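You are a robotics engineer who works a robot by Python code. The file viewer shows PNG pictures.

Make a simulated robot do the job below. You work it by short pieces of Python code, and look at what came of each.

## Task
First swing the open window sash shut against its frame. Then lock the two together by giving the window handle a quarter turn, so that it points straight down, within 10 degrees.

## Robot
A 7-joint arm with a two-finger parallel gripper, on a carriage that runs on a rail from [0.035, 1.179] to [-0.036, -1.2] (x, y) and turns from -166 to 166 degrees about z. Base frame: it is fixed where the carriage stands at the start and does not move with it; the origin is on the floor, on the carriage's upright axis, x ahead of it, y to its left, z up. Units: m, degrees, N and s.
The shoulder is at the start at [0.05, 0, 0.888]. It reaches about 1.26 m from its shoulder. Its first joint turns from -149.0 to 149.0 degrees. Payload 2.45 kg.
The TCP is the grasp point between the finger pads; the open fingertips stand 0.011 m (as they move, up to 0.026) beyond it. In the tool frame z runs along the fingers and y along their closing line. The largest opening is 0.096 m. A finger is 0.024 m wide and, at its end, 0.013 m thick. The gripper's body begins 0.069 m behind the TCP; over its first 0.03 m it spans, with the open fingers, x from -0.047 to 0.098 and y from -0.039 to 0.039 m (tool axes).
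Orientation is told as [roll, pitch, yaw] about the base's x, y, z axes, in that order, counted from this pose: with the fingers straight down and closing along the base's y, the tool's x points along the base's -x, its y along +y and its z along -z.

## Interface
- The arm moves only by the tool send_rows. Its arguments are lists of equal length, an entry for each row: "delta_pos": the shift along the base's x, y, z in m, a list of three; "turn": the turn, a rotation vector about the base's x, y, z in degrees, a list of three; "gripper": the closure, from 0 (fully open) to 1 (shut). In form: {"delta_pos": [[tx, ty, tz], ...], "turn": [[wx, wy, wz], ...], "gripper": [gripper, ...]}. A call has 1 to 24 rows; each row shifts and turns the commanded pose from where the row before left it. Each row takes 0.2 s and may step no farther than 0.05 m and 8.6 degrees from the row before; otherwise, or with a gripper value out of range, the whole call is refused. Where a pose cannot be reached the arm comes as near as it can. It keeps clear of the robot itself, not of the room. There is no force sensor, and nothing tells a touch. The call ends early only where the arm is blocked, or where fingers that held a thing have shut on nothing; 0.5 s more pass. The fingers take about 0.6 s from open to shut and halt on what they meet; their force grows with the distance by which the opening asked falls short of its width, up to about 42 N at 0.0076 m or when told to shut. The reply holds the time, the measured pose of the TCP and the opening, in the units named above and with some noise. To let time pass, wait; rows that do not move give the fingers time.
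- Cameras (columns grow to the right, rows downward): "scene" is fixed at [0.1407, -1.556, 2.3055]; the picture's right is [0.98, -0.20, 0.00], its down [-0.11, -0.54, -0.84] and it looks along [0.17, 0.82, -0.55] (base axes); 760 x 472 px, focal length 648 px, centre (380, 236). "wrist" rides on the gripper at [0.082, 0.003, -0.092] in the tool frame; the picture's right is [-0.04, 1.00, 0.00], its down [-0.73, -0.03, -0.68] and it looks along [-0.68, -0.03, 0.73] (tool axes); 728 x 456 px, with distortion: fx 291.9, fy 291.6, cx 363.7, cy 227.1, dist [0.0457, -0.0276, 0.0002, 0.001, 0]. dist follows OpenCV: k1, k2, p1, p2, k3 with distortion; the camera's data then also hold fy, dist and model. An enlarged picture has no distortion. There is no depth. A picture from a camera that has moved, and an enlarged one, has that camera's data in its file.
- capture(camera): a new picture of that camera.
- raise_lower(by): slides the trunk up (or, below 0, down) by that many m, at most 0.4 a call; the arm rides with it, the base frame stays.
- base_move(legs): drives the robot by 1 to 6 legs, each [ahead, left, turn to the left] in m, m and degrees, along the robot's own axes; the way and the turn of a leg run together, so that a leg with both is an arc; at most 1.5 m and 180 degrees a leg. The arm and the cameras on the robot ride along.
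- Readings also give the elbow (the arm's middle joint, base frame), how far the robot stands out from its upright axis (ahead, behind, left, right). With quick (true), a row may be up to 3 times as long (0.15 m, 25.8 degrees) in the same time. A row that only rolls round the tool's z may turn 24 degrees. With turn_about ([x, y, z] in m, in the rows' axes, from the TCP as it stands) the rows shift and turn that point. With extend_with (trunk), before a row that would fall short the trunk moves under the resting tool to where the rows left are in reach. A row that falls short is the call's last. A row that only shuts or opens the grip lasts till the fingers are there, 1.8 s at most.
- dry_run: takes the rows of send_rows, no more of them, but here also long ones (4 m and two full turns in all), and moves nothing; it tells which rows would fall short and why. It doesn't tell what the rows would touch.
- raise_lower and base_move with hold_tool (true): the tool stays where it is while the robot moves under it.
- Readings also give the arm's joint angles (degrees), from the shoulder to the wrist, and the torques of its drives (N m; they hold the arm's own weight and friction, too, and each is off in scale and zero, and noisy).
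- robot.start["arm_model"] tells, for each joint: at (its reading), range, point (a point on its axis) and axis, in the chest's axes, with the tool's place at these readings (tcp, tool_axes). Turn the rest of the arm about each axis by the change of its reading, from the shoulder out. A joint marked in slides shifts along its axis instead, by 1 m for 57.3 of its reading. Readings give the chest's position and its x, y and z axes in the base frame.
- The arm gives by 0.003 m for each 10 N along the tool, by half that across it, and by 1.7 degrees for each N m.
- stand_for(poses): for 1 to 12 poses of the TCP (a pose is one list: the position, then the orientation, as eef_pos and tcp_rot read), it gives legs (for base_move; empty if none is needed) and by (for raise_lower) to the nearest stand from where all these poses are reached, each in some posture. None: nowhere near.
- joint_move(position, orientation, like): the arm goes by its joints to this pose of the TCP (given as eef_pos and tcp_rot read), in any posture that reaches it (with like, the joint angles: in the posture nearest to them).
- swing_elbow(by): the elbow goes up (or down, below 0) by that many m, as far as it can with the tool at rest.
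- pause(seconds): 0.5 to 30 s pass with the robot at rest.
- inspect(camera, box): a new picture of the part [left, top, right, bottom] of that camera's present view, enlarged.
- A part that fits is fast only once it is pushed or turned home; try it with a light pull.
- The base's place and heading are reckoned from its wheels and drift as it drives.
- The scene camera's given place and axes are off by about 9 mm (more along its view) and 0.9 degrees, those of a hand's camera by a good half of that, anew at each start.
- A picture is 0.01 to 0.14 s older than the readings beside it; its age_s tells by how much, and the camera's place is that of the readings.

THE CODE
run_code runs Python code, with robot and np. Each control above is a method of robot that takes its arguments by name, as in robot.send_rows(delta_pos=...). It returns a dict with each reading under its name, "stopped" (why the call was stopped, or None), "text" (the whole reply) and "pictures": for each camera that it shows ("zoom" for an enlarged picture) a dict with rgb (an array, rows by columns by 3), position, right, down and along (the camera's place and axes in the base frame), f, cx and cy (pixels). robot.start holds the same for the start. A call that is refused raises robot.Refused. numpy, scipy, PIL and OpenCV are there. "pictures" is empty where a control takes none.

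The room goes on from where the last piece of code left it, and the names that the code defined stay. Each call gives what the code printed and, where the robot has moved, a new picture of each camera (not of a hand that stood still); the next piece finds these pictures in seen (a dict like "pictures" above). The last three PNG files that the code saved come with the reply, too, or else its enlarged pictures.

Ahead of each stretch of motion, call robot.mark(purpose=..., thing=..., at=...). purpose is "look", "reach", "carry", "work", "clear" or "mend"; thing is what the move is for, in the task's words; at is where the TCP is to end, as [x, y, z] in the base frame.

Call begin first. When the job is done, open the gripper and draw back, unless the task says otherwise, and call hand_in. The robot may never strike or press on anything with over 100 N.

Request:
begin()

```text
The code runs in /workdir/runs/start0.
t: 0.0
eef_pos: [0.5936, -0.4501, 1.0]
tcp_rot: [-0.1, -0.1, 0.1]
width: 0.096
joint angles: [39.6, 114.9, 9.5, 8.8, 0.0, -114.9, -39.6]
joint torques: [0.22, 25.06, 18.58, 9.48, -0.02, 0.02, -0.04]
elbow: [0.5243, -0.396, 1.1763]
trunk travel left (down, up): [-0.393, 0.317]
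robot x, y, heading: [-0.005, 0.0005, 0.1]
stands out: [0.646, 0.267, 1.393, 1.413]
chest position: [0.0006, -0.0019, 0.8872]
chest axes: [[1.0, 0.0, 0.0], [0.0, 1.0, 0.0], [0.0, 0.0, 1.0]]
at 0 s; pictures: scene, wrist
```

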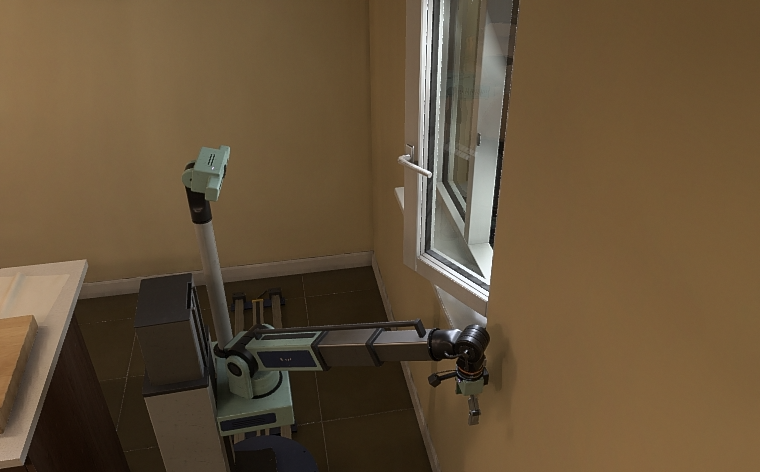

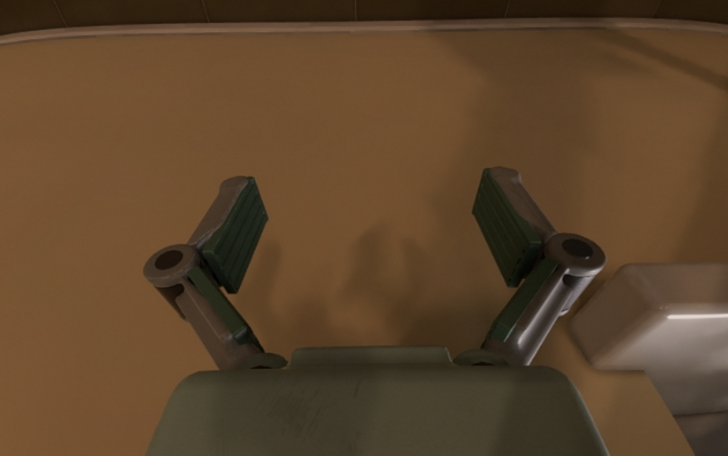

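```python
import json
from PIL import Image
s=robot.start
for k,v in s.items():
    if k!='pictures': print(k, v)
for c,p in s['pictures'].items():
    print(c,{k:v for k,v in p.items() if k!='rgb'})
r=robot.inspect(camera='scene',box=[370,110,490,230])
print({k:v for k,v in r['pictures']['zoom'].items() if k!='rgb'}, r['pictures']['zoom']['rgb'].shape)
Z1=r['pictures']['zoom']
r=robot.inspect(camera='scene',box=[380,200,530,350])
Z2=r['pictures']['zoom']
r=robot.inspect(camera='scene',box=[300,0,600,340])
Z3=r['pictures']['zoom']
```

```text
stopped None
text t: 0.0
eef_pos: [0.5936, -0.4501, 1.0]
tcp_rot: [-0.1, -0.1, 0.1]
width: 0.096
joint angles: [39.6, 114.9, 9.5, 8.8, 0.0, -114.9, -39.6]
joint torques: [0.22, 25.06, 18.58, 9.48, -0.02, 0.02, -0.04]
elbow: [0.5243, -0.396, 1.1763]
trunk travel left (down, up): [-0.393, 0.317]
robot x, y, heading: [-0.005, 0.0005, 0.1]
stands out: [0.646, 0.267, 1.393, 1.413]
chest position: [0.0006, -0.0019, 0.8872]
chest axes: [[1.0, 0.0, 0.0], [0.0, 1.0, 0.0], [0.0, 0.0, 1.0]]
t 0.0
eef_pos [0.5936, -0.4501, 1.0]
tcp_rot [-0.1, -0.1, 0.1]
width 0.096
joint angles [39.6, 114.9, 9.5, 8.8, 0.0, -114.9, -39.6]
joint torques [0.22, 25.06, 18.58, 9.48, -0.02, 0.02, -0.04]
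elbow [0.5243, -0.396, 1.1763]
trunk travel left (down, up) [-0.393, 0.317]
robot x, y, heading [-0.005, 0.0005, 0.1]
stands out [0.646, 0.267, 1.393, 1.413]
chest position [0.0006, -0.0019, 0.8872]
chest axes [[1.0, 0.0, 0.0], [0.0, 1.0, 0.0], [0.0, 0.0, 1.0]]
arm_model {'at': [39.63, 114.94, 9.48, 8.81, 0.0, -114.94, -39.63], 'range': [[-147.0, 147.0], [38.0, 138.0], [0.0, 17.0], [0.0, 17.0], [-164.0, 164.0], [-115.0, 115.0], [-172.0, 172.0]], 'point': [[0.05, 0.0, -0.13], [0.05, 0.0, 0.0], [0.403, -0.2923, 0.2132], [0.5244, -0.3928, 0.2865], [0.5244, -0.3928, 0.2865], [0.5943, -0.4507, 0.3286], [0.5943, -0.4507, 0.2636]], 'axis': [[0.0, 0.0, -1.0], [-0.6378, -0.7702, 0.0], [0.6984, -0.5783, 0.4217], [0.6984, -0.5783, 0.4217], [0.6984, -0.5783, 0.4217], [-0.6378, -0.7702, 0.0], [0.0, -0.0001, -1.0]], 'slides': [False, False, True, True, False, False, False], 'tcp': [0.5943, -0.4507, 0.112], 'tool_axes': [[-1.0, 0.0, 0.0], [0.0, 1.0, -0.0001], [0.0, -0.0001, -1.0]]}
scene {'position': array([ 0.1407, -1.556 ,  2.3055]), 'right': array([ 0.9801, -0.1987,  0.    ]), 'down': array([-0.1087, -0.5364, -0.8369]), 'along': array([ 0.1663,  0.8202, -0.5473]), 'f': 648.4, 'cx': 380.0, 'cy': 236.0, 'age_s': 0.084}
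wrist {'position': array([ 0.5124, -0.4483,  1.0925]), 'right': array([ 4.080e-02,  9.992e-01, -4.000e-04]), 'down': array([ 0.734 , -0.0297,  0.6786]), 'along': array([ 0.6779, -0.028 , -0.7346]), 'f': 291.9, 'cx': 363.7, 'cy': 227.1, 'fy': 291.6, 'dist': array([ 0.0457, -0.0276,  0.0002,  0.001 ,  0.    ]), 'model': 'radial', 'age_s': 0.042}
{'position': array([ 0.1407, -1.556 ,  2.3055]), 'right': array([ 0.9801, -0.1987,  0.    ]), 'down': array([-0.1087, -0.5364, -0.8369]), 'along': array([ 0.1663,  0.8202, -0.5473]), 'f': 2550.4, 'cx': 183.3, 'cy': 495.6, 'age_s': 0.084} (472, 760, 3)
at 0 s; pictures: 002_zoom.png, 003_zoom.png, 004_zoom.png
```

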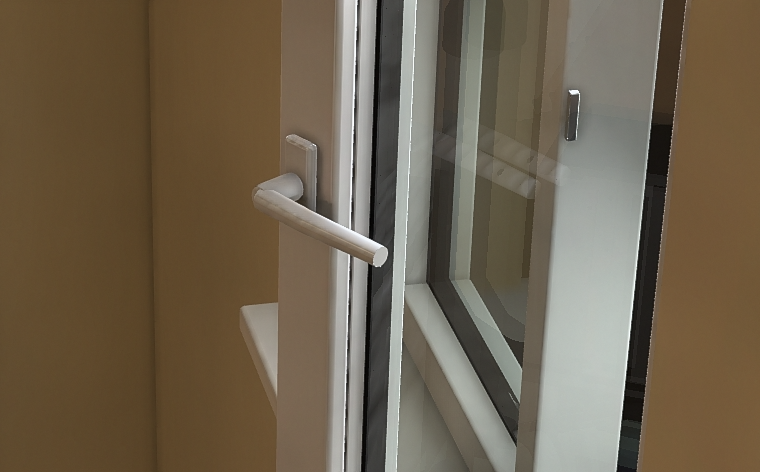

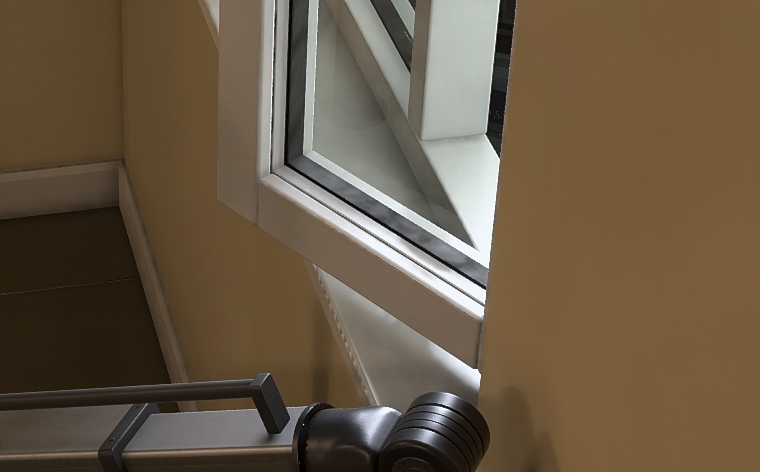

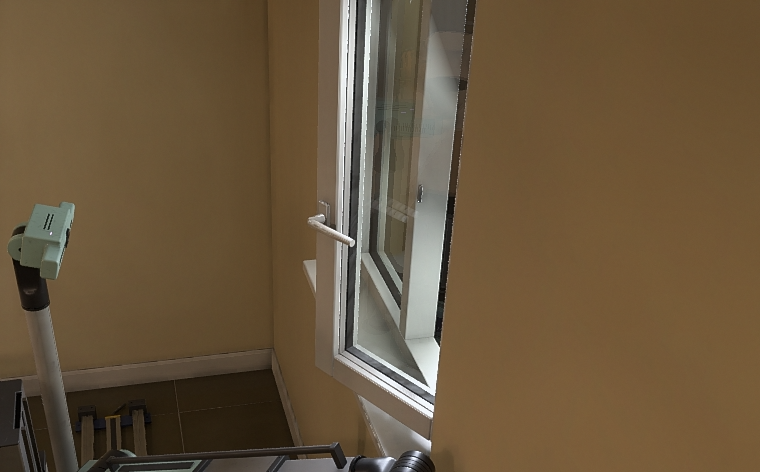

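```python
import cv2
from scipy.spatial.transform import Rotation as Rot
def ray(p,u,v):
    if 'dist' in p and p.get('dist') is not None:
        K=np.array([[p['f'],0,p['cx']],[0,p.get('fy',p['f']),p['cy']],[0,0,1]])
        x,y=cv2.undistortPointsIter(np.array([[[u,v]]],float),K,np.array(p['dist']),None,None,(3,100,1e-9))[0,0]
    else:
        x=(u-p['cx'])/p['f']; y=(v-p['cy'])/p['f']
    d=np.array(p['along'])+x*np.array(p['right'])+y*np.array(p['down'])
    return np.array(p['position']),d/np.linalg.norm(d)
def hit(p,u,v,n,c):
    o,d=ray(p,u,v); n=np.array(n,float)
    return o+d*(c-n@o)/(n@d)
def proj(p,X):
    X=np.array(X,float)-np.array(p['position'])
    M=np.array([p['right'],p['down'],p['along']]).T
    q=np.linalg.solve(M,X); x,y=q[0]/q[2],q[1]/q[2]
    if p.get('dist') is not None:
        k1,k2,p1,p2,k3=p['dist']; r2=x*x+y*y; g=1+k1*r2+k2*r2*r2+k3*r2**3
        x,y=x*g+2*p1*x*y+p2*(r2+2*x*x), y*g+p1*(r2+2*y*y)+2*p2*x*y
    return np.array([p['cx']+p['f']*x,p['cy']+p.get('fy',p['f'])*y])
S0=s['pictures']['scene']; W0=s['pictures']['wrist']
for uv in [(372,265),(401,362),(432,470),(80,299),(222,282)]:
    print(uv,hit(S0,*uv,[0,0,1],0))
for uv in [(119,205),(170,382),(0,219)]:
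    print(uv,hit(Z2,*uv,[0,0,1],0))
for uv in [(100,25),(208,22),(356,20),(505,18),(650,17)]:
    print('w',uv,hit(W0,*uv,[0,0,1],0))
print(proj(S0,s['eef_pos']))
Z4=robot.inspect(camera='scene',box=[410,270,536,348])['pictures']['zoom']
Z5=robot.inspect(camera='scene',box=[410,350,536,430])['pictures']['zoom']
Z6=robot.inspect(camera='wrist',box=[480,230,728,456])['pictures']['zoom']
```

```text
(372, 265) [0.72954666 1.59299213 0.        ]
(401, 362) [0.7152476  0.74819709 0.        ]
(432, 470) [0.69899929 0.1017029  0.        ]
(80, 299) [-0.95125637  1.5981834   0.        ]
(222, 282) [-0.16422776  1.60033992  0.        ]
(119, 205) [0.72959668 1.59147654 0.        ]
(170, 382) [0.71740839 1.06335341 0.        ]
(0, 219) [0.49783219 1.59174467 0.        ]
w (100, 25) [ 0.63835012 -1.26929917  0.        ]
w (208, 22) [ 0.64760286 -0.93122877  0.        ]
w (356, 20) [ 0.65999463 -0.47871259  0.        ]
w (505, 18) [ 0.67529403 -0.02768783  0.        ]
w (650, 17) [0.68584898 0.41380959 0.        ]
[465.61690494 407.99476601]
at 0 s; pictures: 005_zoom.png, 006_zoom.png, 007_zoom.png
```

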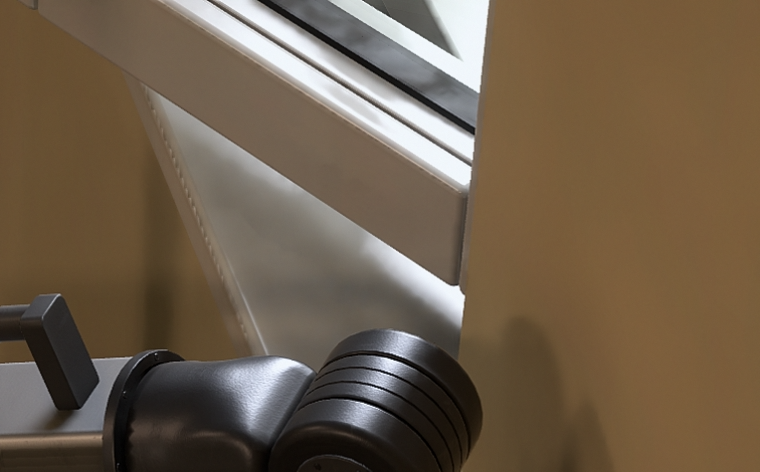

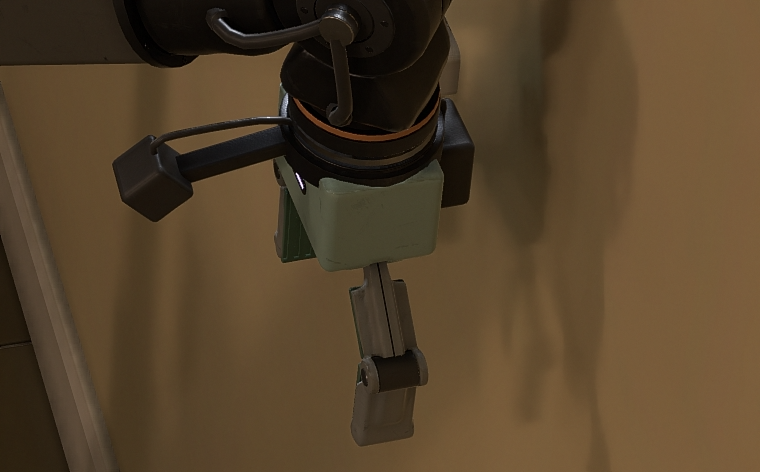

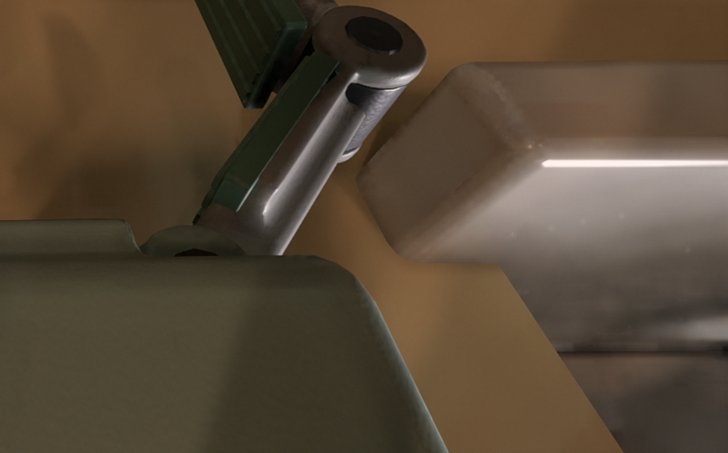

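```python
nw=np.array([0.99955,-0.0298,0]); tw=np.array([0.0298,0.99955,0])
for c in (0.68,0.69,0.70):
    print('c',c)
    for nm,uv in [('sill top/wall',(400,260)),('sill bot/wall',(357,180)),('reveal/sill',(500,263)),('reveal up',(622,450))]:
        print(nm,hit(Z6,*uv,nw,c).round(3))
    for nm,uv in [('reveal',(487,320)),('reveal',(519,2)),('sill far end',(404,187))]:
        print(nm,hit(S0,*uv,nw,c).round(3))
for z in (1.0,1.03,1.06,1.09,1.12):
    print('z',z)
    A=hit(Z2,217,199,[0,0,1],z);B=hit(Z2,477,369,[0,0,1],z)
    print('sash bottom free',A.round(3),'near',B.round(3),np.linalg.norm(A-B),np.degrees(np.arctan2(-(A-B)[0],(A-B)[1])))
    print('sill edge',hit(Z1,241,307,[0,0,1],z).round(3),hit(Z4,150,95,[0,0,1],z).round(3),hit(Z4,262,350,[0,0,1],z).round(3), 'w',hit(Z6,540,160,[0,0,1],z).round(3),hit(Z6,720,160,[0,0,1],z).round(3),'frame',hit(Z6,560,352,[0,0,1],z).round(3),hit(Z6,720,352,[0,0,1],z).round(3))
    print('mullion',hit(Z2,421,140,[0,0,1],z).round(3),hit(Z2,486,134,[0,0,1],z).round(3),hit(Z2,409,120,[0,0,1],z).round(3))
Z7=robot.inspect(camera='scene',box=[385,135,465,185])['pictures']['zoom']
Z8=robot.inspect(camera='scene',box=[400,0,560,100])['pictures']['zoom']
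Z9=robot.inspect(camera='scene',box=[390,200,516,278])['pictures']['zoom']
```

```text
c 0.68
sill top/wall [ 0.67  -0.34   1.031]
sill bot/wall [ 0.67  -0.34   1.008]
reveal/sill [ 0.671 -0.315  1.032]
reveal up [ 0.671 -0.315  1.071]
reveal [ 0.67  -0.346  1.2  ]
reveal [ 0.671 -0.317  1.993]
sill far end [0.702 0.715 1.017]
c 0.69
sill top/wall [ 0.68  -0.333  1.027]
sill bot/wall [ 0.68  -0.333  1.002]
reveal/sill [ 0.681 -0.306  1.028]
reveal up [ 0.681 -0.307  1.069]
reveal [ 0.681 -0.321  1.178]
reveal [ 0.682 -0.292  1.986]
sill far end [0.713 0.761 0.991]
c 0.7
sill top/wall [ 0.691 -0.327  1.023]
sill bot/wall [ 0.691 -0.326  0.997]
reveal/sill [ 0.691 -0.297  1.024]
reveal up [ 0.691 -0.298  1.068]
reveal [ 0.691 -0.297  1.155]
reveal [ 0.692 -0.267  1.98 ]
sill far end [0.724 0.807 0.965]
z 1.0
sash bottom free [0.582 0.216 1.   ] near [ 0.767 -0.114  1.   ] 0.37783656046165853 29.26696514311365
sill edge [0.669 0.744 1.   ] [0.655 0.072 1.   ] [ 0.654 -0.141  1.   ] w [ 0.675 -0.279  1.   ] [ 0.677 -0.223  1.   ] frame [ 0.878 -0.14   1.   ] [ 0.881 -0.052  1.   ]
mullion [0.837 0.283 1.   ] [0.915 0.28  1.   ] [0.837 0.325 1.   ]
z 1.03
sash bottom free [0.572 0.175 1.03 ] near [ 0.752 -0.147  1.03 ] 0.36915398917567654 29.266965143113634
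sill edge [0.657 0.692 1.03 ] [0.643 0.035 1.03 ] [ 0.642 -0.174  1.03 ] w [ 0.622 -0.334  1.03 ] [ 0.623 -0.296  1.03 ] frame [ 0.759 -0.24   1.03 ] [ 0.762 -0.181  1.03 ]
mullion [0.821 0.24  1.03 ] [0.897 0.237 1.03 ] [0.821 0.282 1.03 ]
z 1.06
sash bottom free [0.562 0.135 1.06 ] near [ 0.738 -0.18   1.06 ] 0.36047141788969433 29.266965143113634
sill edge [0.645 0.639 1.06 ] [ 0.632 -0.003  1.06 ] [ 0.631 -0.206  1.06 ] w [ 0.569 -0.389  1.06 ] [ 0.57  -0.369  1.06 ] frame [ 0.641 -0.34   1.06 ] [ 0.642 -0.309  1.06 ]
mullion [0.805 0.198 1.06 ] [0.879 0.195 1.06 ] [0.805 0.239 1.06 ]
z 1.09
sash bottom free [0.551 0.094 1.09 ] near [ 0.723 -0.213  1.09 ] 0.3517888466037121 29.266965143113634
sill edge [0.633 0.586 1.09 ] [ 0.62 -0.04  1.09] [ 0.619 -0.239  1.09 ] w [ 0.517 -0.444  1.09 ] [ 0.517 -0.442  1.09 ] frame [ 0.522 -0.44   1.09 ] [ 0.522 -0.438  1.09 ]
mullion [0.789 0.156 1.09 ] [0.861 0.153 1.09 ] [0.789 0.196 1.09 ]
z 1.12
sash bottom free [0.541 0.053 1.12 ] near [ 0.709 -0.246  1.12 ] 0.34310627531772975 29.26696514311365
sill edge [0.621 0.533 1.12 ] [ 0.608 -0.078  1.12 ] [ 0.607 -0.271  1.12 ] w [ 0.464 -0.499  1.12 ] [ 0.464 -0.515  1.12 ] frame [ 0.404 -0.54   1.12 ] [ 0.403 -0.566  1.12 ]
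mullion [0.773 0.114 1.12 ] [0.843 0.111 1.12 ] [0.773 0.152 1.12 ]
at 0 s; pictures: 008_zoom.png, 009_zoom.png, 010_zoom.png
```

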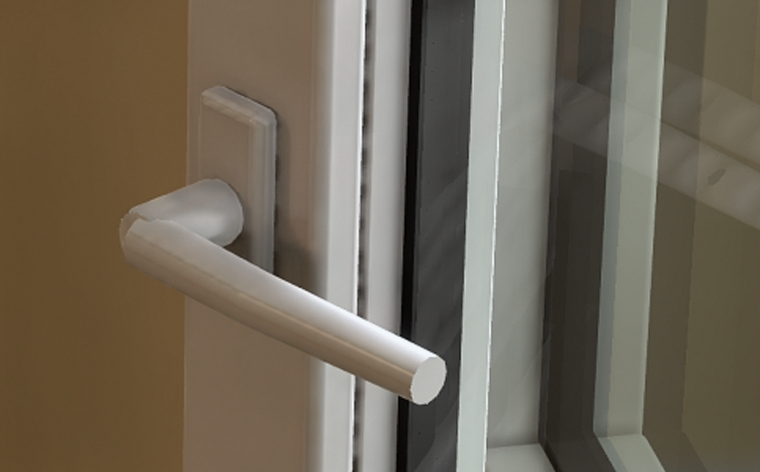

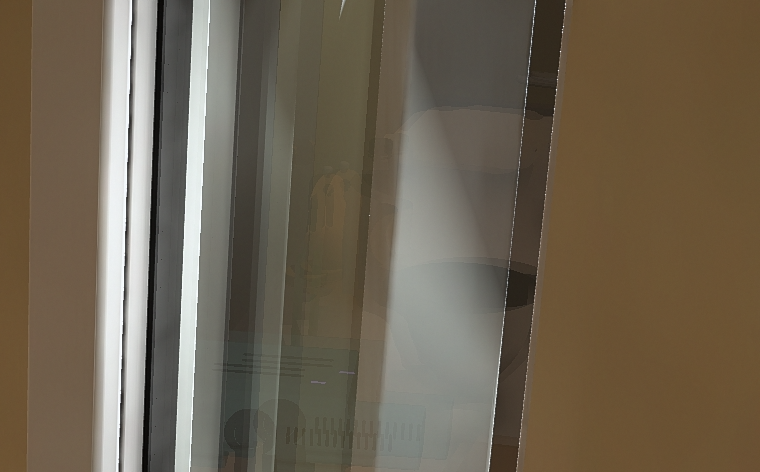

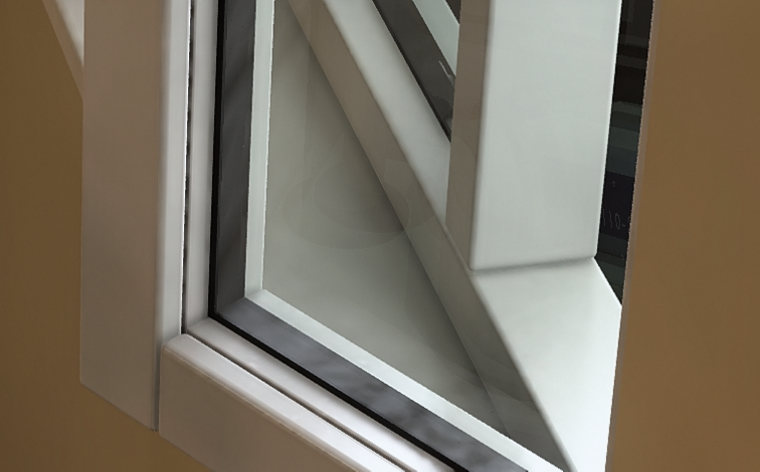

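```python
for z in (1.035,1.05,1.065):
    A=hit(Z9,80,381,[0,0,1],z);A2=hit(Z9,157,431,[0,0,1],z);B=hit(Z4,458,286,[0,0,1],z)
    t=(A-B)/np.linalg.norm(A-B); n=np.array([t[1],-t[0],0]); c=n@A
    print(z,A.round(3),A2.round(3),B.round(3),n.round(3),np.degrees(np.arctan2(n[1],n[0])))
    root=hit(Z7,218,212,n,c-0.010); print(' root',root.round(3))
    print(' elbow',hit(Z7,143,236,[0,0,1],root[2]).round(3),' tip',hit(Z7,429,379,[0,0,1],root[2]).round(3))
print('striker',hit(Z1,573,115,tw,tw@np.array([0.8,0.18,0])).round(3))
print('counter',hit(S0,87,260,[0,0,1],0.9).round(3),hit(S0,25,462,[0,0,1],0.9).round(3))
Za=robot.inspect(camera='scene',box=[100,270,420,472])['pictures']['zoom']
```

```text
1.035 [0.57  0.169 1.035] [0.601 0.115 1.035] [ 0.75  -0.153  1.035] [0.873 0.487 0.   ] 29.1505813228188
 root [0.571 0.148 1.439]
 elbow [0.544 0.136 1.439]  tip [0.607 0.025 1.439]
1.05 [0.565 0.149 1.05 ] [0.596 0.096 1.05 ] [ 0.743 -0.169  1.05 ] [0.873 0.487 0.   ] 29.150581322818763
 root [0.566 0.127 1.449]
 elbow [0.539 0.116 1.449]  tip [0.602 0.006 1.449]
1.065 [0.56  0.129 1.065] [0.59  0.076 1.065] [ 0.736 -0.186  1.065] [0.873 0.487 0.   ] 29.150581322818763
 root [0.561 0.107 1.46 ]
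 elbow [0.534 0.095 1.46 ]  tip [ 0.596 -0.013  1.46 ]
striker [0.804 0.18  1.463]
counter [-0.541  0.607  0.9  ] [-0.543 -0.313  0.9  ]
at 0 s; pictures: 011_zoom.png
```

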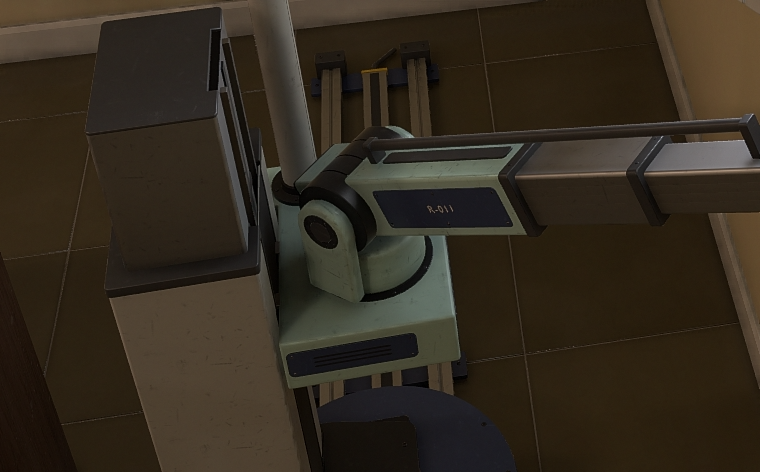

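```python
am=s['arm_model']
def fk(q,chest):
    T=np.eye(4)
    for i in range(7):
        a=np.array(am['axis'][i]);a=a/np.linalg.norm(a);p=np.array(am['point'][i]);d=np.radians(q[i]-am['at'][i])
        M=np.eye(4)
        if am['slides'][i]: M[:3,3]=a*d
        else:
            R=Rot.from_rotvec(a*d).as_matrix();M[:3,:3]=R;M[:3,3]=p-R@p
        T=T@M
    return T[:3,:3]@np.array(am['tcp'])+T[:3,3]+chest, T[:3,:3]@np.array(am['tool_axes']).T
R0=np.diag([-1.,1,-1])
def R_of(rpy): return Rot.from_euler('xyz',rpy,degrees=True).as_matrix()@R0
def rpy_of(R): return Rot.from_matrix(R@R0.T).as_euler('xyz',degrees=True)
from scipy.optimize import least_squares
def ik(P,R,chest,q0):
    def full(x): return np.array([x[0],x[1],x[2],x[2],x[3],x[4],x[5]])
    def f(x):
        p,r=fk(full(x),chest); return np.r_[(p-P)*100,Rot.from_matrix(r@R.T).as_rotvec()*30]
    x0=np.array([q0[0],q0[1],(q0[2]+q0[3])/2,q0[4],q0[5],q0[6]])
    return full(least_squares(f,x0).x)
def Rtool(az,roll=0):
    a=np.radians(az); z=np.array([np.cos(a),np.sin(a),0]); x=np.array([np.sin(a),-np.cos(a),0]); y=np.cross(z,x)
    return Rot.from_rotvec(z*np.radians(roll)).as_matrix()@np.array([x,y,z]).T
H=np.array([0.777,-0.23,0]); G=np.array([0.566,0.068,1.45]); az0=29.2
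def Rz(a): return Rot.from_euler('z',a,degrees=True).as_matrix()
up=0.2; by=0.30
Ppre=G-0.10*Rtool(az0)[:,2]; Pmid=Ppre-by*tw
ch0=np.array([0,0,0.887+up]); ch1=ch0+by*tw
q=np.array(am['at']); P0=np.array(s['eef_pos'])+[0,0,up]
rv=Rot.from_matrix(Rtool(az0)@R0.T).as_rotvec(); print(np.degrees(rv),np.degrees(np.linalg.norm(rv)),Pmid)
for u in np.linspace(0,1,11):
    R=Rot.from_rotvec(rv*u).as_matrix()@R0; P=P0+(Pmid-P0)*u
    q=ik(P,R,ch0,q)
    pts=np.array([[0,.065,.015],[0,-.065,.015],[.1,0,-.08],[-.05,.04,-.07],[-.05,-.04,-.07]])@R.T+P
    print(round(u,1),q.round(1),pts[:,0].max().round(3))
print('pre',ik(Ppre,Rtool(az0),ch1,q).round(1))
for a in np.linspace(0,-31,5):
    P=H+Rz(a)@(G-H); q=ik(P,Rtool(az0+a),ch1,q); print(a,P.round(3),q.round(1))
piv=P+0.055*tw
for ro in (30,60,90):
    R=Rtool(az0-31,ro); P=piv+0.055*R[:,0]; q=ik(P,R,ch1,q); print(ro,P.round(3),q.round(1))
print(ik(P-0.12*nw,R,ch1,q).round(1))
```

```text
[-52.90609449 -90.17625486  90.17625486] 138.06726156435735 [ 0.46976779 -0.28065097  1.45      ]
0.0 [  39.6  115.     9.1    9.1    0.  -115.   -39.6] 0.644
0.1 [  40.   118.5    7.9    7.9    2.7 -108.3  -48. ] 0.625
0.2 [  41.   121.7    6.8    6.8    7.  -101.9  -56.6] 0.602
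0.3 [ 42.6 124.5   5.7   5.7  13.2 -96.  -65.6] 0.588
0.4 [ 45.  126.9   4.8   4.8  21.2 -90.8 -75.4] 0.582
0.5 [ 47.8 128.7   4.    4.   31.  -86.7 -85.9] 0.572
0.6 [ 51.  129.7   3.5   3.5  42.3 -83.9 -97. ] 0.56
0.7 [  54.   130.1    3.1    3.1   54.4  -82.7 -108.5] 0.545
0.8 [  56.6  129.9    3.     3.    66.7  -83.2 -120. ] 0.527
0.9 [  58.3  129.4    3.1    3.1   78.3  -85.3 -131. ] 0.506
1.0 [  59.2  128.9    3.4    3.4   89.   -88.7 -141.1] 0.483
pre [  59.2  128.9    3.4    3.4   89.   -88.7 -141.1]
0.0 [0.566 0.068 1.45 ] [  46.7  128.1    3.7    3.7   81.2  -79.  -141.1]
-7.75 [0.608 0.094 1.45 ] [  39.4  128.9    3.4    3.4   70.7  -67.7 -137.3]
-15.5 [0.653 0.114 1.45 ] [  31.8  128.8    3.4    3.4   58.4  -56.9 -131.6]
-23.25 [0.701 0.127 1.45 ] [  24.6  127.7    3.8    3.8   44.   -47.1 -123.3]
-31.0 [0.75  0.134 1.45 ] [  18.5  126.     4.5    4.5   27.1  -39.2 -111.6]
30 [0.75  0.141 1.422] [ 17.7 124.    4.    4.   27.1 -37.1 -82.2]
60 [0.75  0.162 1.402] [ 15.5 122.6   3.6   3.6  24.3 -35.1 -50.3]
90 [0.751 0.189 1.395] [ 12.3 122.3   3.3   3.3  19.2 -33.8 -16.1]
[ 15.8 129.8   0.6   0.6  21.2 -41.8 -16.2]
at 0 s; pictures: none, as the robot has not moved
```

```python
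def show(r):
    print({k:r[k] for k in ('t','eef_pos','tcp_rot','width','joint angles','joint torques','robot x, y, heading','chest position','stopped') if k in r})
def prof(n,ramp=3):
    w=np.array([min(1,(i+1)/(ramp+1),(n-i)/(ramp+1)) for i in range(n)]); return w/w.sum()
def line_rows(P0,Ra,P1,Rb,n,g0,g1,ramp=3):
    w=prof(n,ramp); rv=np.degrees(Rot.from_matrix(Rb@Ra.T).as_rotvec())
    return dict(delta_pos=[((np.array(P1)-P0)*k).tolist() for k in w],turn=[(rv*k).tolist() for k in w],gripper=[float(np.clip(g0+(g1-g0)*c,0,1)) for c in np.cumsum(w)])
robot.mark(purpose='reach',thing='window handle',at=Pmid.round(3).tolist())
r=robot.raise_lower(by=0.19); show(r)
rows=line_rows(np.array(r['eef_pos']),R_of(r['tcp_rot']),Pmid,Rtool(az0),20,0,0)
print(robot.dry_run(**rows)['text'])
```

```text
{'t': 2.6, 'eef_pos': [0.5929, -0.4508, 1.189], 'tcp_rot': [-0.1, -0.1, 0.1], 'width': 0.096, 'joint angles': [39.7, 115.0, 9.5, 8.8, 0.0, -115.0, -39.7], 'joint torques': [0.07, 24.79, 18.33, 9.67, -0.04, 0.05, -0.08], 'robot x, y, heading': [-0.005, 0.0005, 0.1], 'chest position': [0.0012, -0.0001, 1.0762], 'stopped': None}
every row is in reach
at 3 s; pictures: scene, wrist
```

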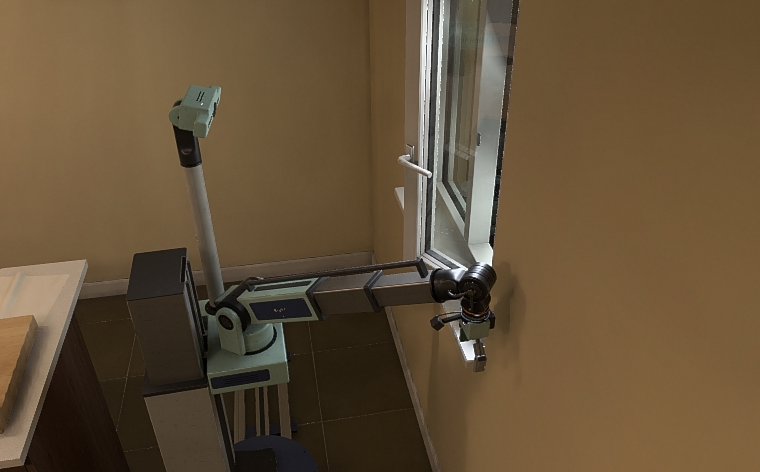

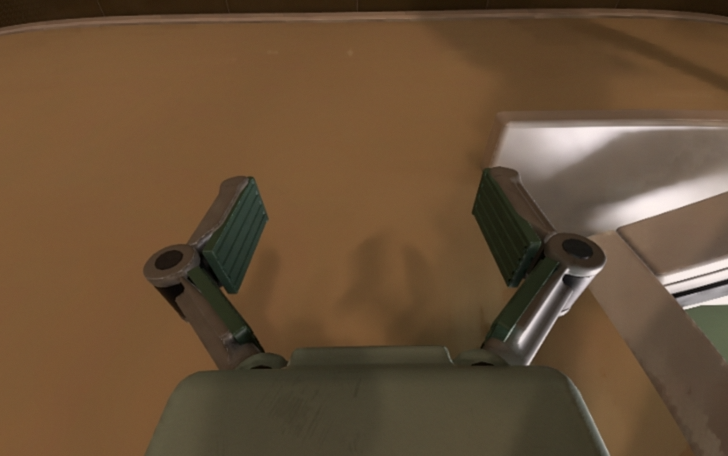

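```python
W1=seen['wrist']; S1=seen['scene']
Zb=robot.inspect(camera='wrist',box=[560,170,728,330])['pictures']['zoom']
Zc=robot.inspect(camera='wrist',box=[470,80,728,240])['pictures']['zoom']
r=robot.send_rows(**rows); show(r)
```

```text
{'t': 7.2, 'eef_pos': [0.4728, -0.2802, 1.4518], 'tcp_rot': [-89.8, -0.1, 119.1], 'width': 0.096, 'joint angles': [58.9, 130.0, 4.0, 3.4, 88.6, -88.6, -140.0], 'joint torques': [0.04, 15.8, 27.83, 15.9, 1.15, 0.84, -0.04], 'robot x, y, heading': [-0.005, 0.0005, 0.1], 'chest position': [0.0013, -0.0001, 1.0759], 'stopped': None}
at 7 s; pictures: scene, wrist, 015_zoom.png, 016_zoom.png
```

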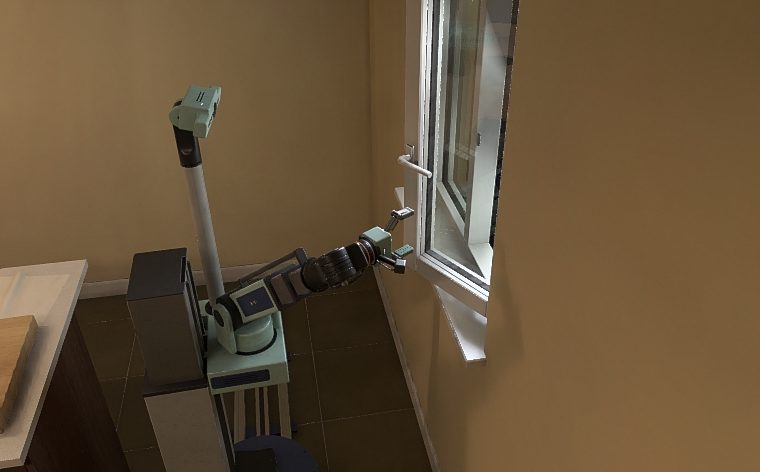

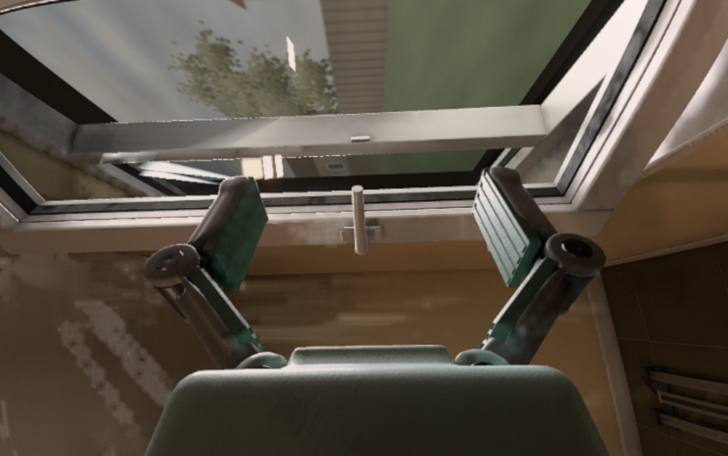

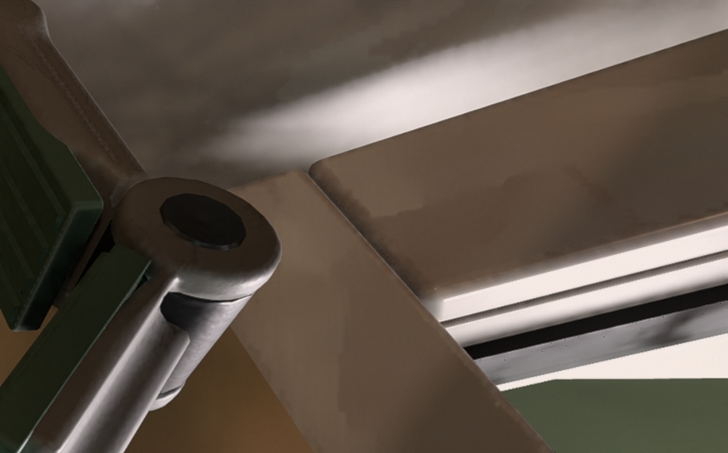

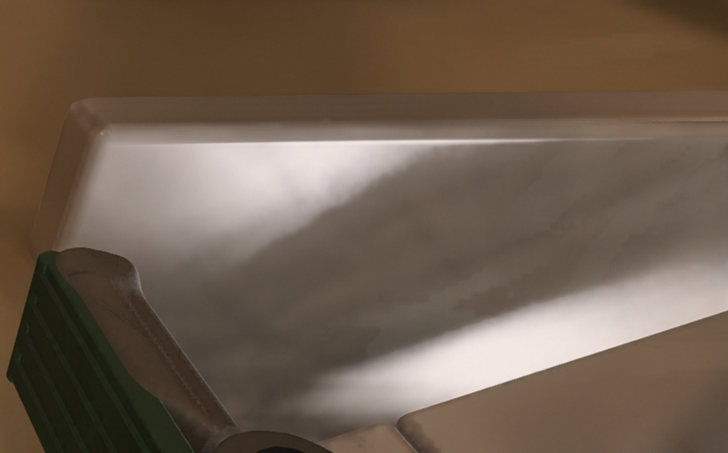

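```python
W2=seen['wrist']; S2=seen['scene']; r2=r
Zd=robot.inspect(camera='wrist',box=[300,125,420,265])['pictures']['zoom']
Ze=robot.inspect(camera='wrist',box=[510,90,680,250])['pictures']['zoom']
Zf=robot.inspect(camera='scene',box=[340,200,466,278])['pictures']['zoom']
```

```text
at 7 s; pictures: 019_zoom.png, 020_zoom.png, 021_zoom.png
```

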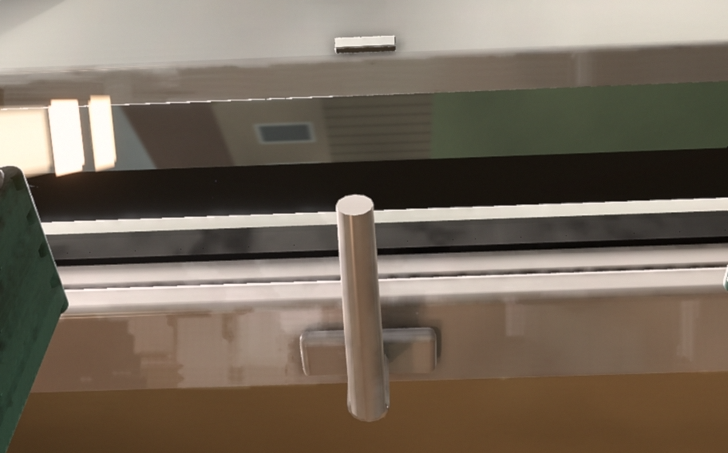

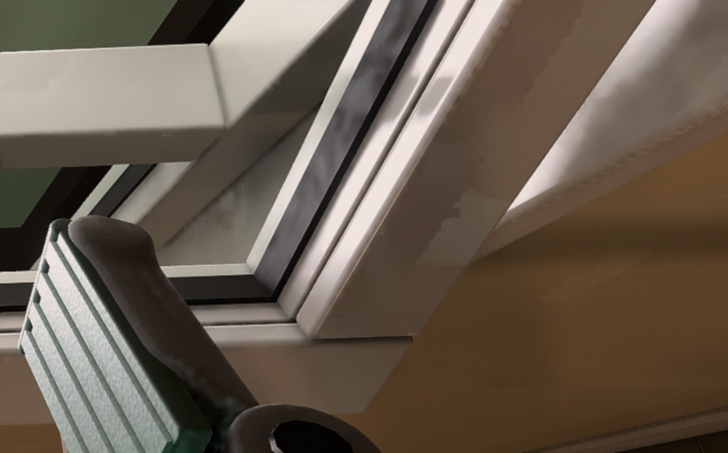

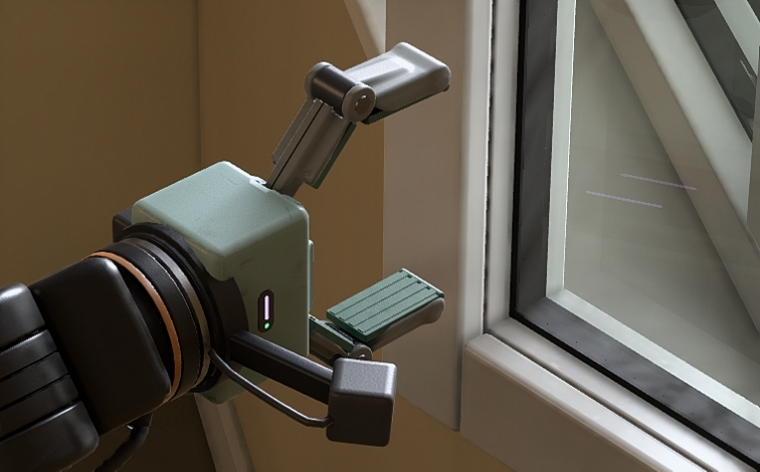

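```python
def tri(*obs):
    A=np.zeros((3,3));b=np.zeros(3);L=[]
    for p,u,v in obs:
        o,d=ray(p,u,v);M=np.eye(3)-np.outer(d,d);A+=M;b+=M@o;L.append((o,M))
    X=np.linalg.solve(A,b); return X.round(4),[round(float(np.linalg.norm(M@(X-o))),4) for o,M in L]
print('tip',tri((Z7,429,379),(Zd,355,205)))
print('elbow',tri((Z7,140,236),(Zd,368,410)))
print('free corner',tri((Z9,80,381),(Ze,364,412)))
print('junction free',tri((Z9,157,431),(Ze,413,338)))
print('junction hinge',tri((Z4,458,286),(Zb,308,170)))
print('mullion in',tri((Z9,471,270),(Ze,226,126)),'out',tri((Z9,595,257),(Ze,208,43)))
print('striker',tri((Z1,573,115),(Zd,365,44)))
print('sill corner',tri((Z6,538,148),(Zc,102,133)))
R=R_of(r2['tcp_rot']);P=np.array(r2['eef_pos'])
for sy in (-1,1):
    for sx in (-1,1): print(sx,sy,proj(Zf,P+R@[sx*0.012,sy*0.048,0.011]).round(0))
```

```text
tip (array([ 0.5982, -0.0335,  1.4668]), [0.0083, 0.0083])
elbow (array([0.5382, 0.0826, 1.4653]), [0.0075, 0.0075])
free corner (array([ 0.398 , -0.5212,  1.5431]), [0.0006, 0.0006])
junction free (array([ 0.5405, -0.1004,  1.1972]), [0.002, 0.002])
junction hinge (array([ 0.7372, -0.1871,  1.0569]), [0.007, 0.007])
mullion in (array([0.7774, 0.1163, 1.1058]), [0.0095, 0.0095]) out (array([0.8493, 0.1184, 1.1027]), [0.01, 0.01])
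striker (array([0.8026, 0.1497, 1.4694]), [0.0112, 0.0112])
sill corner (array([ 0.6295, -0.324 ,  1.0226]), [0.0002, 0.0002])
-1 -1 [424.  80.]
1 -1 [465. 104.]
-1 1 [417. 279.]
1 1 [457. 305.]
at 7 s; pictures: none, as the robot has not moved
```

```python
robot.mark(purpose='reach',thing='window handle',at=[0.481,-0.010,1.452])
r=robot.base_move(legs=[[0.0085,0.27,0]]); show(r); r3=r
Zg=robot.inspect(camera='wrist',box=[240,90,480,330])['pictures']['zoom']
Zh=robot.inspect(camera='scene',box=[340,130,466,208])['pictures']['zoom']
```

```text
{'t': 9.4, 'eef_pos': [0.4813, -0.0078, 1.4513], 'tcp_rot': [-89.8, -0.2, 119.3], 'width': 0.096, 'joint angles': [59.0, 129.9, 4.0, 3.4, 88.6, -88.7, -140.0], 'joint torques': [-0.3, 16.26, 27.14, 16.15, 0.97, 0.92, -0.03], 'robot x, y, heading': [0.0073, 0.2705, 0.4], 'chest position': [0.0086, 0.2709, 1.0754], 'stopped': None}
at 9 s; pictures: scene, wrist, 023_zoom.png, 024_zoom.png
```

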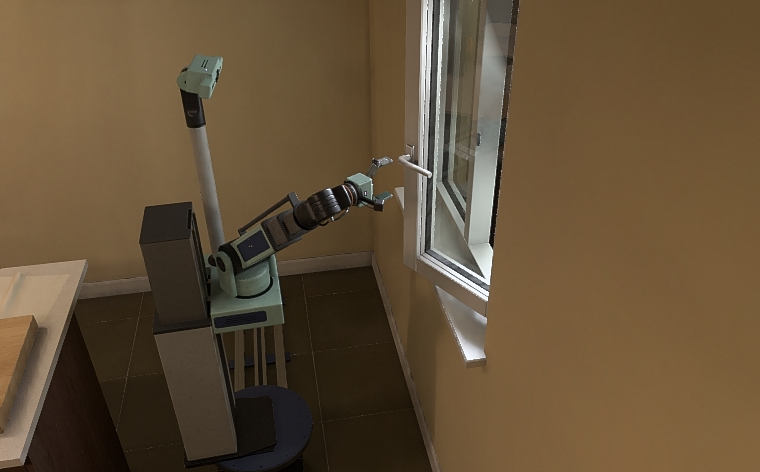

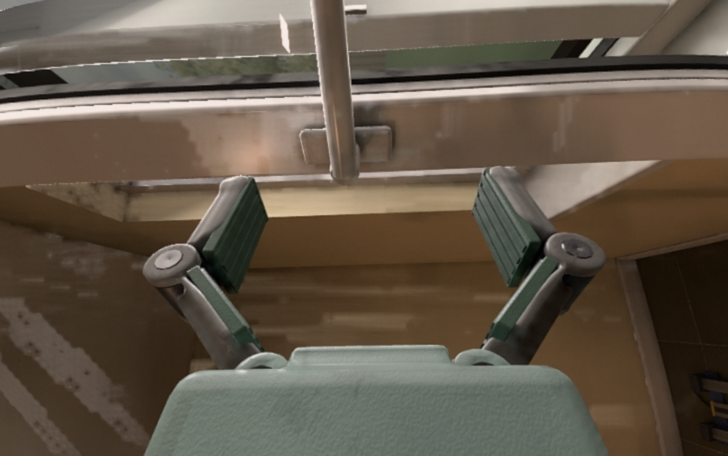

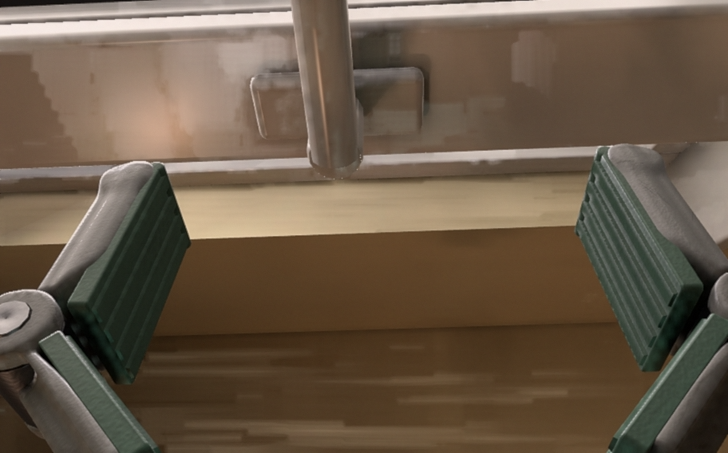

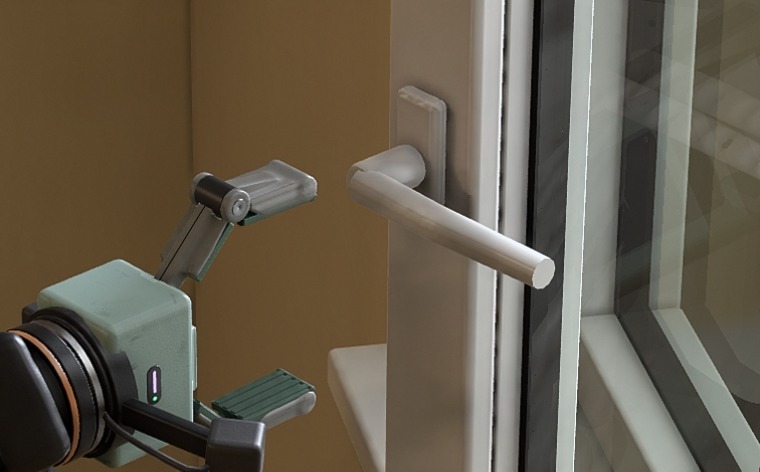

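```python
W3=seen['wrist']; S3=seen['scene']
Zi=robot.inspect(camera='wrist',box=[280,110,410,192])['pictures']['zoom']
Zj=robot.inspect(camera='wrist',box=[280,0,410,82])['pictures']['zoom']
Zk=robot.inspect(camera='wrist',box=[570,0,728,100])['pictures']['zoom']
```

```text
at 9 s; pictures: 026_zoom.png, 027_zoom.png, 028_zoom.png
```

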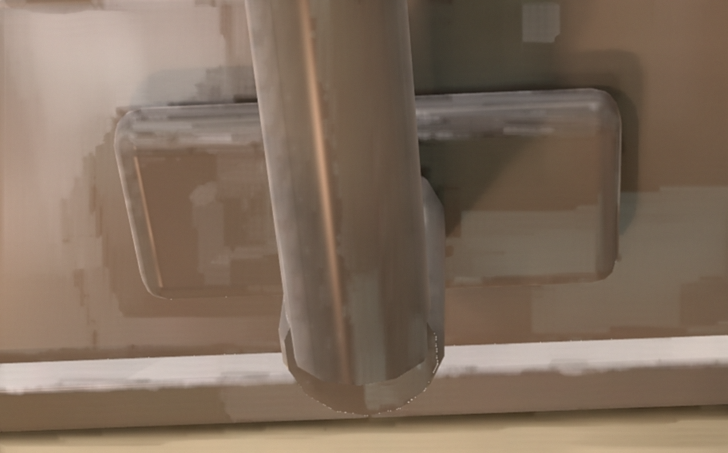

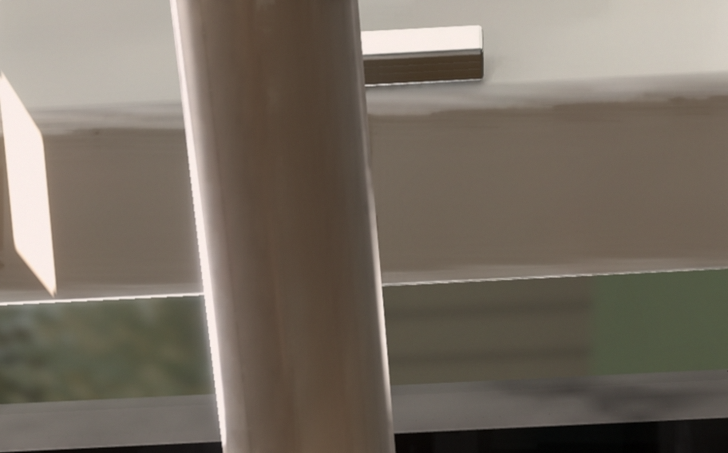

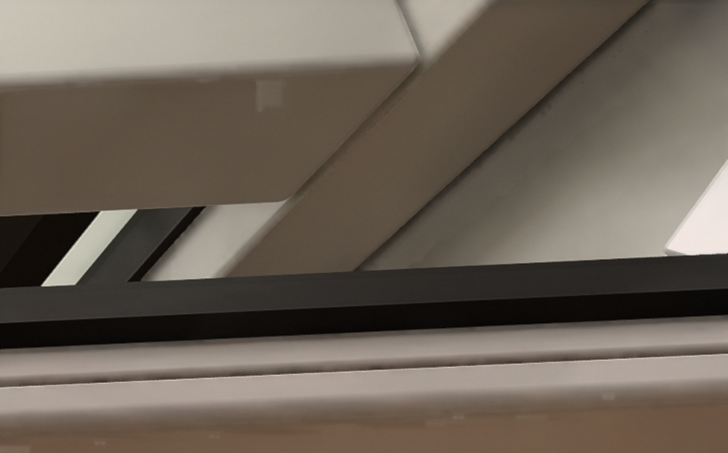

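```python
def corr(p,e):
    M=np.array([p['right'],p['down'],p['along']]).T
    M2=M@Rot.from_rotvec(e[3:6]).as_matrix()
    q=dict(p); q['position']=np.array(p['position'])+M@e[:3]; q['right'],q['down'],q['along']=M2.T
    return q
def isscene(p): return abs(p['position'][2]-2.3055)<0.01
obs={'tip':[(Z7,429,379),(Zd,355,205)],
 'neck':[(Z7,137,231),(Zd,368,408),(Zi,361,348)],
 'platetop':[(Z7,275,113),(Zd,300,331),(Zi,113,108)],
 'platebot':[(Zd,437,327),(Zi,620,88)],
 'platetopfar':[(Z7,201,96),(Zd,303,376),(Zi,146,298)],
 'platebotfar':[(Zd,437,373),(Zi,614,280)],
 'free':[(Z9,80,381),(Ze,364,412)],'jfree':[(Z9,157,431),(Ze,413,338)],'jhinge':[(Z4,458,286),(Zb,308,170)],
 'min':[(Z9,471,270),(Ze,226,126),(Zk,420,65)],'mfar':[(Z9,447,229),(Ze,193,161),(Zk,290,200)],'mout':[(Z9,595,257),(Ze,208,43)],
 'striker':[(Zj,483,52),(Zd,396,45),(Z1,568,140)],
 'sill':[(Z6,538,148),(Zc,102,133),(S2,467,361)]}
names=list(obs)
X0=np.array([tri(*obs[k])[0] for k in names]); X0[names.index('free')]=[0.56,0.12,1.06]; X0[names.index('jfree')]=[0.59,0.07,1.06]
fobs=[(0,r2,Zf,404,268),(1,r2,Zf,445,293),(0,r3,Zh,280,368),(1,r3,Zh,315,388),(0,r3,Zg,576,233),(1,r3,Zg,600,147)]
verts=[((Z8,33,5),(Z9,80,378)),((Zg,5,168),(Zg,590,147)),((Zd,30,393),(Zd,720,373)),((Z8,566,5),(Z4,463,330))]
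def res(x):
    es,ew=x[:6],x[6:12]; F=x[12:18].reshape(2,3); X=x[18:].reshape(-1,3)
    C=lambda p: corr(p,es if isscene(p) else ew)
    sig=lambda p: p['f']*(0.0008 if isscene(p) else 0.003)
    o=[es[:3]/[.006,.006,.012],es[3:]/np.radians(.6),ew[:3]/.003,ew[3:]/np.radians(.35)]
    for k,Xk in zip(names,X):
        for p,u,v in obs[k]: o.append((proj(C(p),Xk)-[u,v])/sig(p))
    for i,rr,p,u,v in fobs: o.append((proj(C(p),np.array(rr['eef_pos'])+R_of(rr['tcp_rot'])@F[i])-[u,v])/sig(p)/1.5)
    o.append([(F[0,0]+F[1,0])/.0005,(F[0,1]-.048)/.001,(F[1,1]-.048)/.001,(F[0,2]-F[1,2])/.0005,(F[0,2]-.011)/.002])
    for a,b in verts:
        n=np.cross(ray(C(a[0]),*a[1:])[1],ray(C(b[0]),*b[1:])[1]); o.append([n[2]/np.linalg.norm(n)/0.003])
    g=lambda k:X[names.index(k)]
    o.append([(g('free')[2]-g('jfree')[2])/.001,(g('jhinge')[2]-g('jfree')[2])/.001,(g('min')[2]-g('mfar')[2])/.001,(g('min')[2]-g('mout')[2])/.001])
    t=g('free')-g('jhinge');t/=np.linalg.norm(t);n=np.array([t[1],-t[0],0])
    o.append([n@(g('platetop')-g('free'))/.002,n@(g('platebot')-g('free'))/.002,t@(g('neck')-(g('free')+g('jfree'))/2)/.003])
    return np.concatenate([np.ravel(a) for a in o])
sol=least_squares(res,np.r_[np.zeros(12),-.012,.048,.011,.012,.048,.011,X0.ravel()],loss='soft_l1',x_scale=0.01)
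x=sol.x; es,ew=x[:6],x[6:12]
print(sol.cost,len(sol.fun),np.abs(sol.fun).max()); print(es[:3].round(4),np.degrees(es[3:]).round(2),ew[:3].round(4),np.degrees(ew[3:]).round(2),x[12:18].round(4))
PT=dict(zip(names,x[18:].reshape(-1,3)))
for k in names: print(k,PT[k].round(4))
t=PT['free']-PT['jhinge'];print(np.linalg.norm(t));t/=np.linalg.norm(t);n=np.array([t[1],-t[0],0]);print('az',np.degrees(np.arctan2(n[1],n[0])))
for k in names[:9]: print(k,round(t@(PT[k]-PT['free']),4),round(n@(PT[k]-PT['free']),4))
for k in names[9:]: print(k,round(tw@PT[k],4),round(nw@PT[k],4))
C=lambda p: corr(p,es if isscene(p) else ew)
print('frame line',hit(C(Z6),560,352,[0,0,1],PT['sill'][2]+.001),hit(C(Zk),358,270,[0,0,1],PT['sill'][2]+.001),hit(C(Zk),648,2,[0,0,1],PT['sill'][2]+.001))
```

```text
9.488700208212709 110 1.5697070832885813
[-0.001  -0.0009 -0.005 ] [-0.24  0.17  0.94] [-0.0028  0.0044  0.0004] [-0.33  0.03 -0.03] [-0.0122  0.0484  0.0083  0.0122  0.0484  0.0083]
tip [ 0.5944 -0.0448  1.4669]
neck [0.5349 0.0614 1.4674]
platetop [0.5774 0.068  1.502 ]
platebot [0.578  0.0691 1.4317]
platetopfar [0.5583 0.0863 1.5011]
platebotfar [0.5586 0.0873 1.4325]
free [0.5589 0.1044 1.0689]
jfree [0.5882 0.0538 1.0691]
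jhinge [ 0.7282 -0.2101  1.0694]
min [0.7935 0.1477 1.0778]
mfar [0.7944 0.1934 1.0778]
mout [0.8658 0.1448 1.0779]
striker [0.7979 0.1409 1.447 ]
sill [ 0.6343 -0.3261  1.0255]
0.357185628546317
az 28.295963337982183
tip -0.1487 -0.0395
neck -0.027 -0.0416
platetop -0.0414 -0.001
platebot -0.0405 0.0001
platetopfar -0.0161 -0.0092
platebotfar -0.0153 -0.0084
free 0.0 0.0
jfree -0.0584 0.0018
jhinge -0.3572 0.0
min 0.1713 0.7888
mfar 0.217 0.7883
mout 0.1705 0.8611
striker 0.1647 0.7934
sill -0.307 0.6437
frame line [ 0.79353405 -0.21693029  1.02645037] [0.79555669 0.22523576 1.02645037] [0.79408734 0.13296333 1.02645037]
at 9 s; pictures: none, as the robot has not moved
```

```python
az1=28.6; Rg=Rtool(az1)
piv0=np.array([0.5365,0.0623,1.4672])
G=piv0+0.07*Rg[:,0]-0.004*Rg[:,2]
print(G)
robot.mark(purpose='reach',thing='window handle',at=G.round(3).tolist())
rows=line_rows(np.array(r3['eef_pos']),R_of(r3['tcp_rot']),G,Rg,7,0,0.45,ramp=2)
r=robot.send_rows(**rows); show(r); r4=r
Zl=robot.inspect(camera='wrist',box=[220,100,520,330])['pictures']['zoom']
Zm=robot.inspect(camera='scene',box=[360,130,486,208])['pictures']['zoom']
```

```text
[ 5.66496498e-01 -1.07357571e-03  1.46720000e+00]
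{'t': 11.3, 'eef_pos': [0.566, -0.0023, 1.4674], 'tcp_rot': [-89.9, 0.1, 118.4], 'width': 0.0526, 'joint angles': [50.0, 128.6, 5.2, 4.6, 82.6, -81.0, -140.8], 'joint torques': [0.14, 17.8, 26.97, 15.46, 0.94, 0.94, -0.04], 'robot x, y, heading': [0.0074, 0.271, 0.4], 'chest position': [0.0086, 0.2714, 1.0754], 'stopped': None}
at 11 s; pictures: scene, wrist, 030_zoom.png, 031_zoom.png
```

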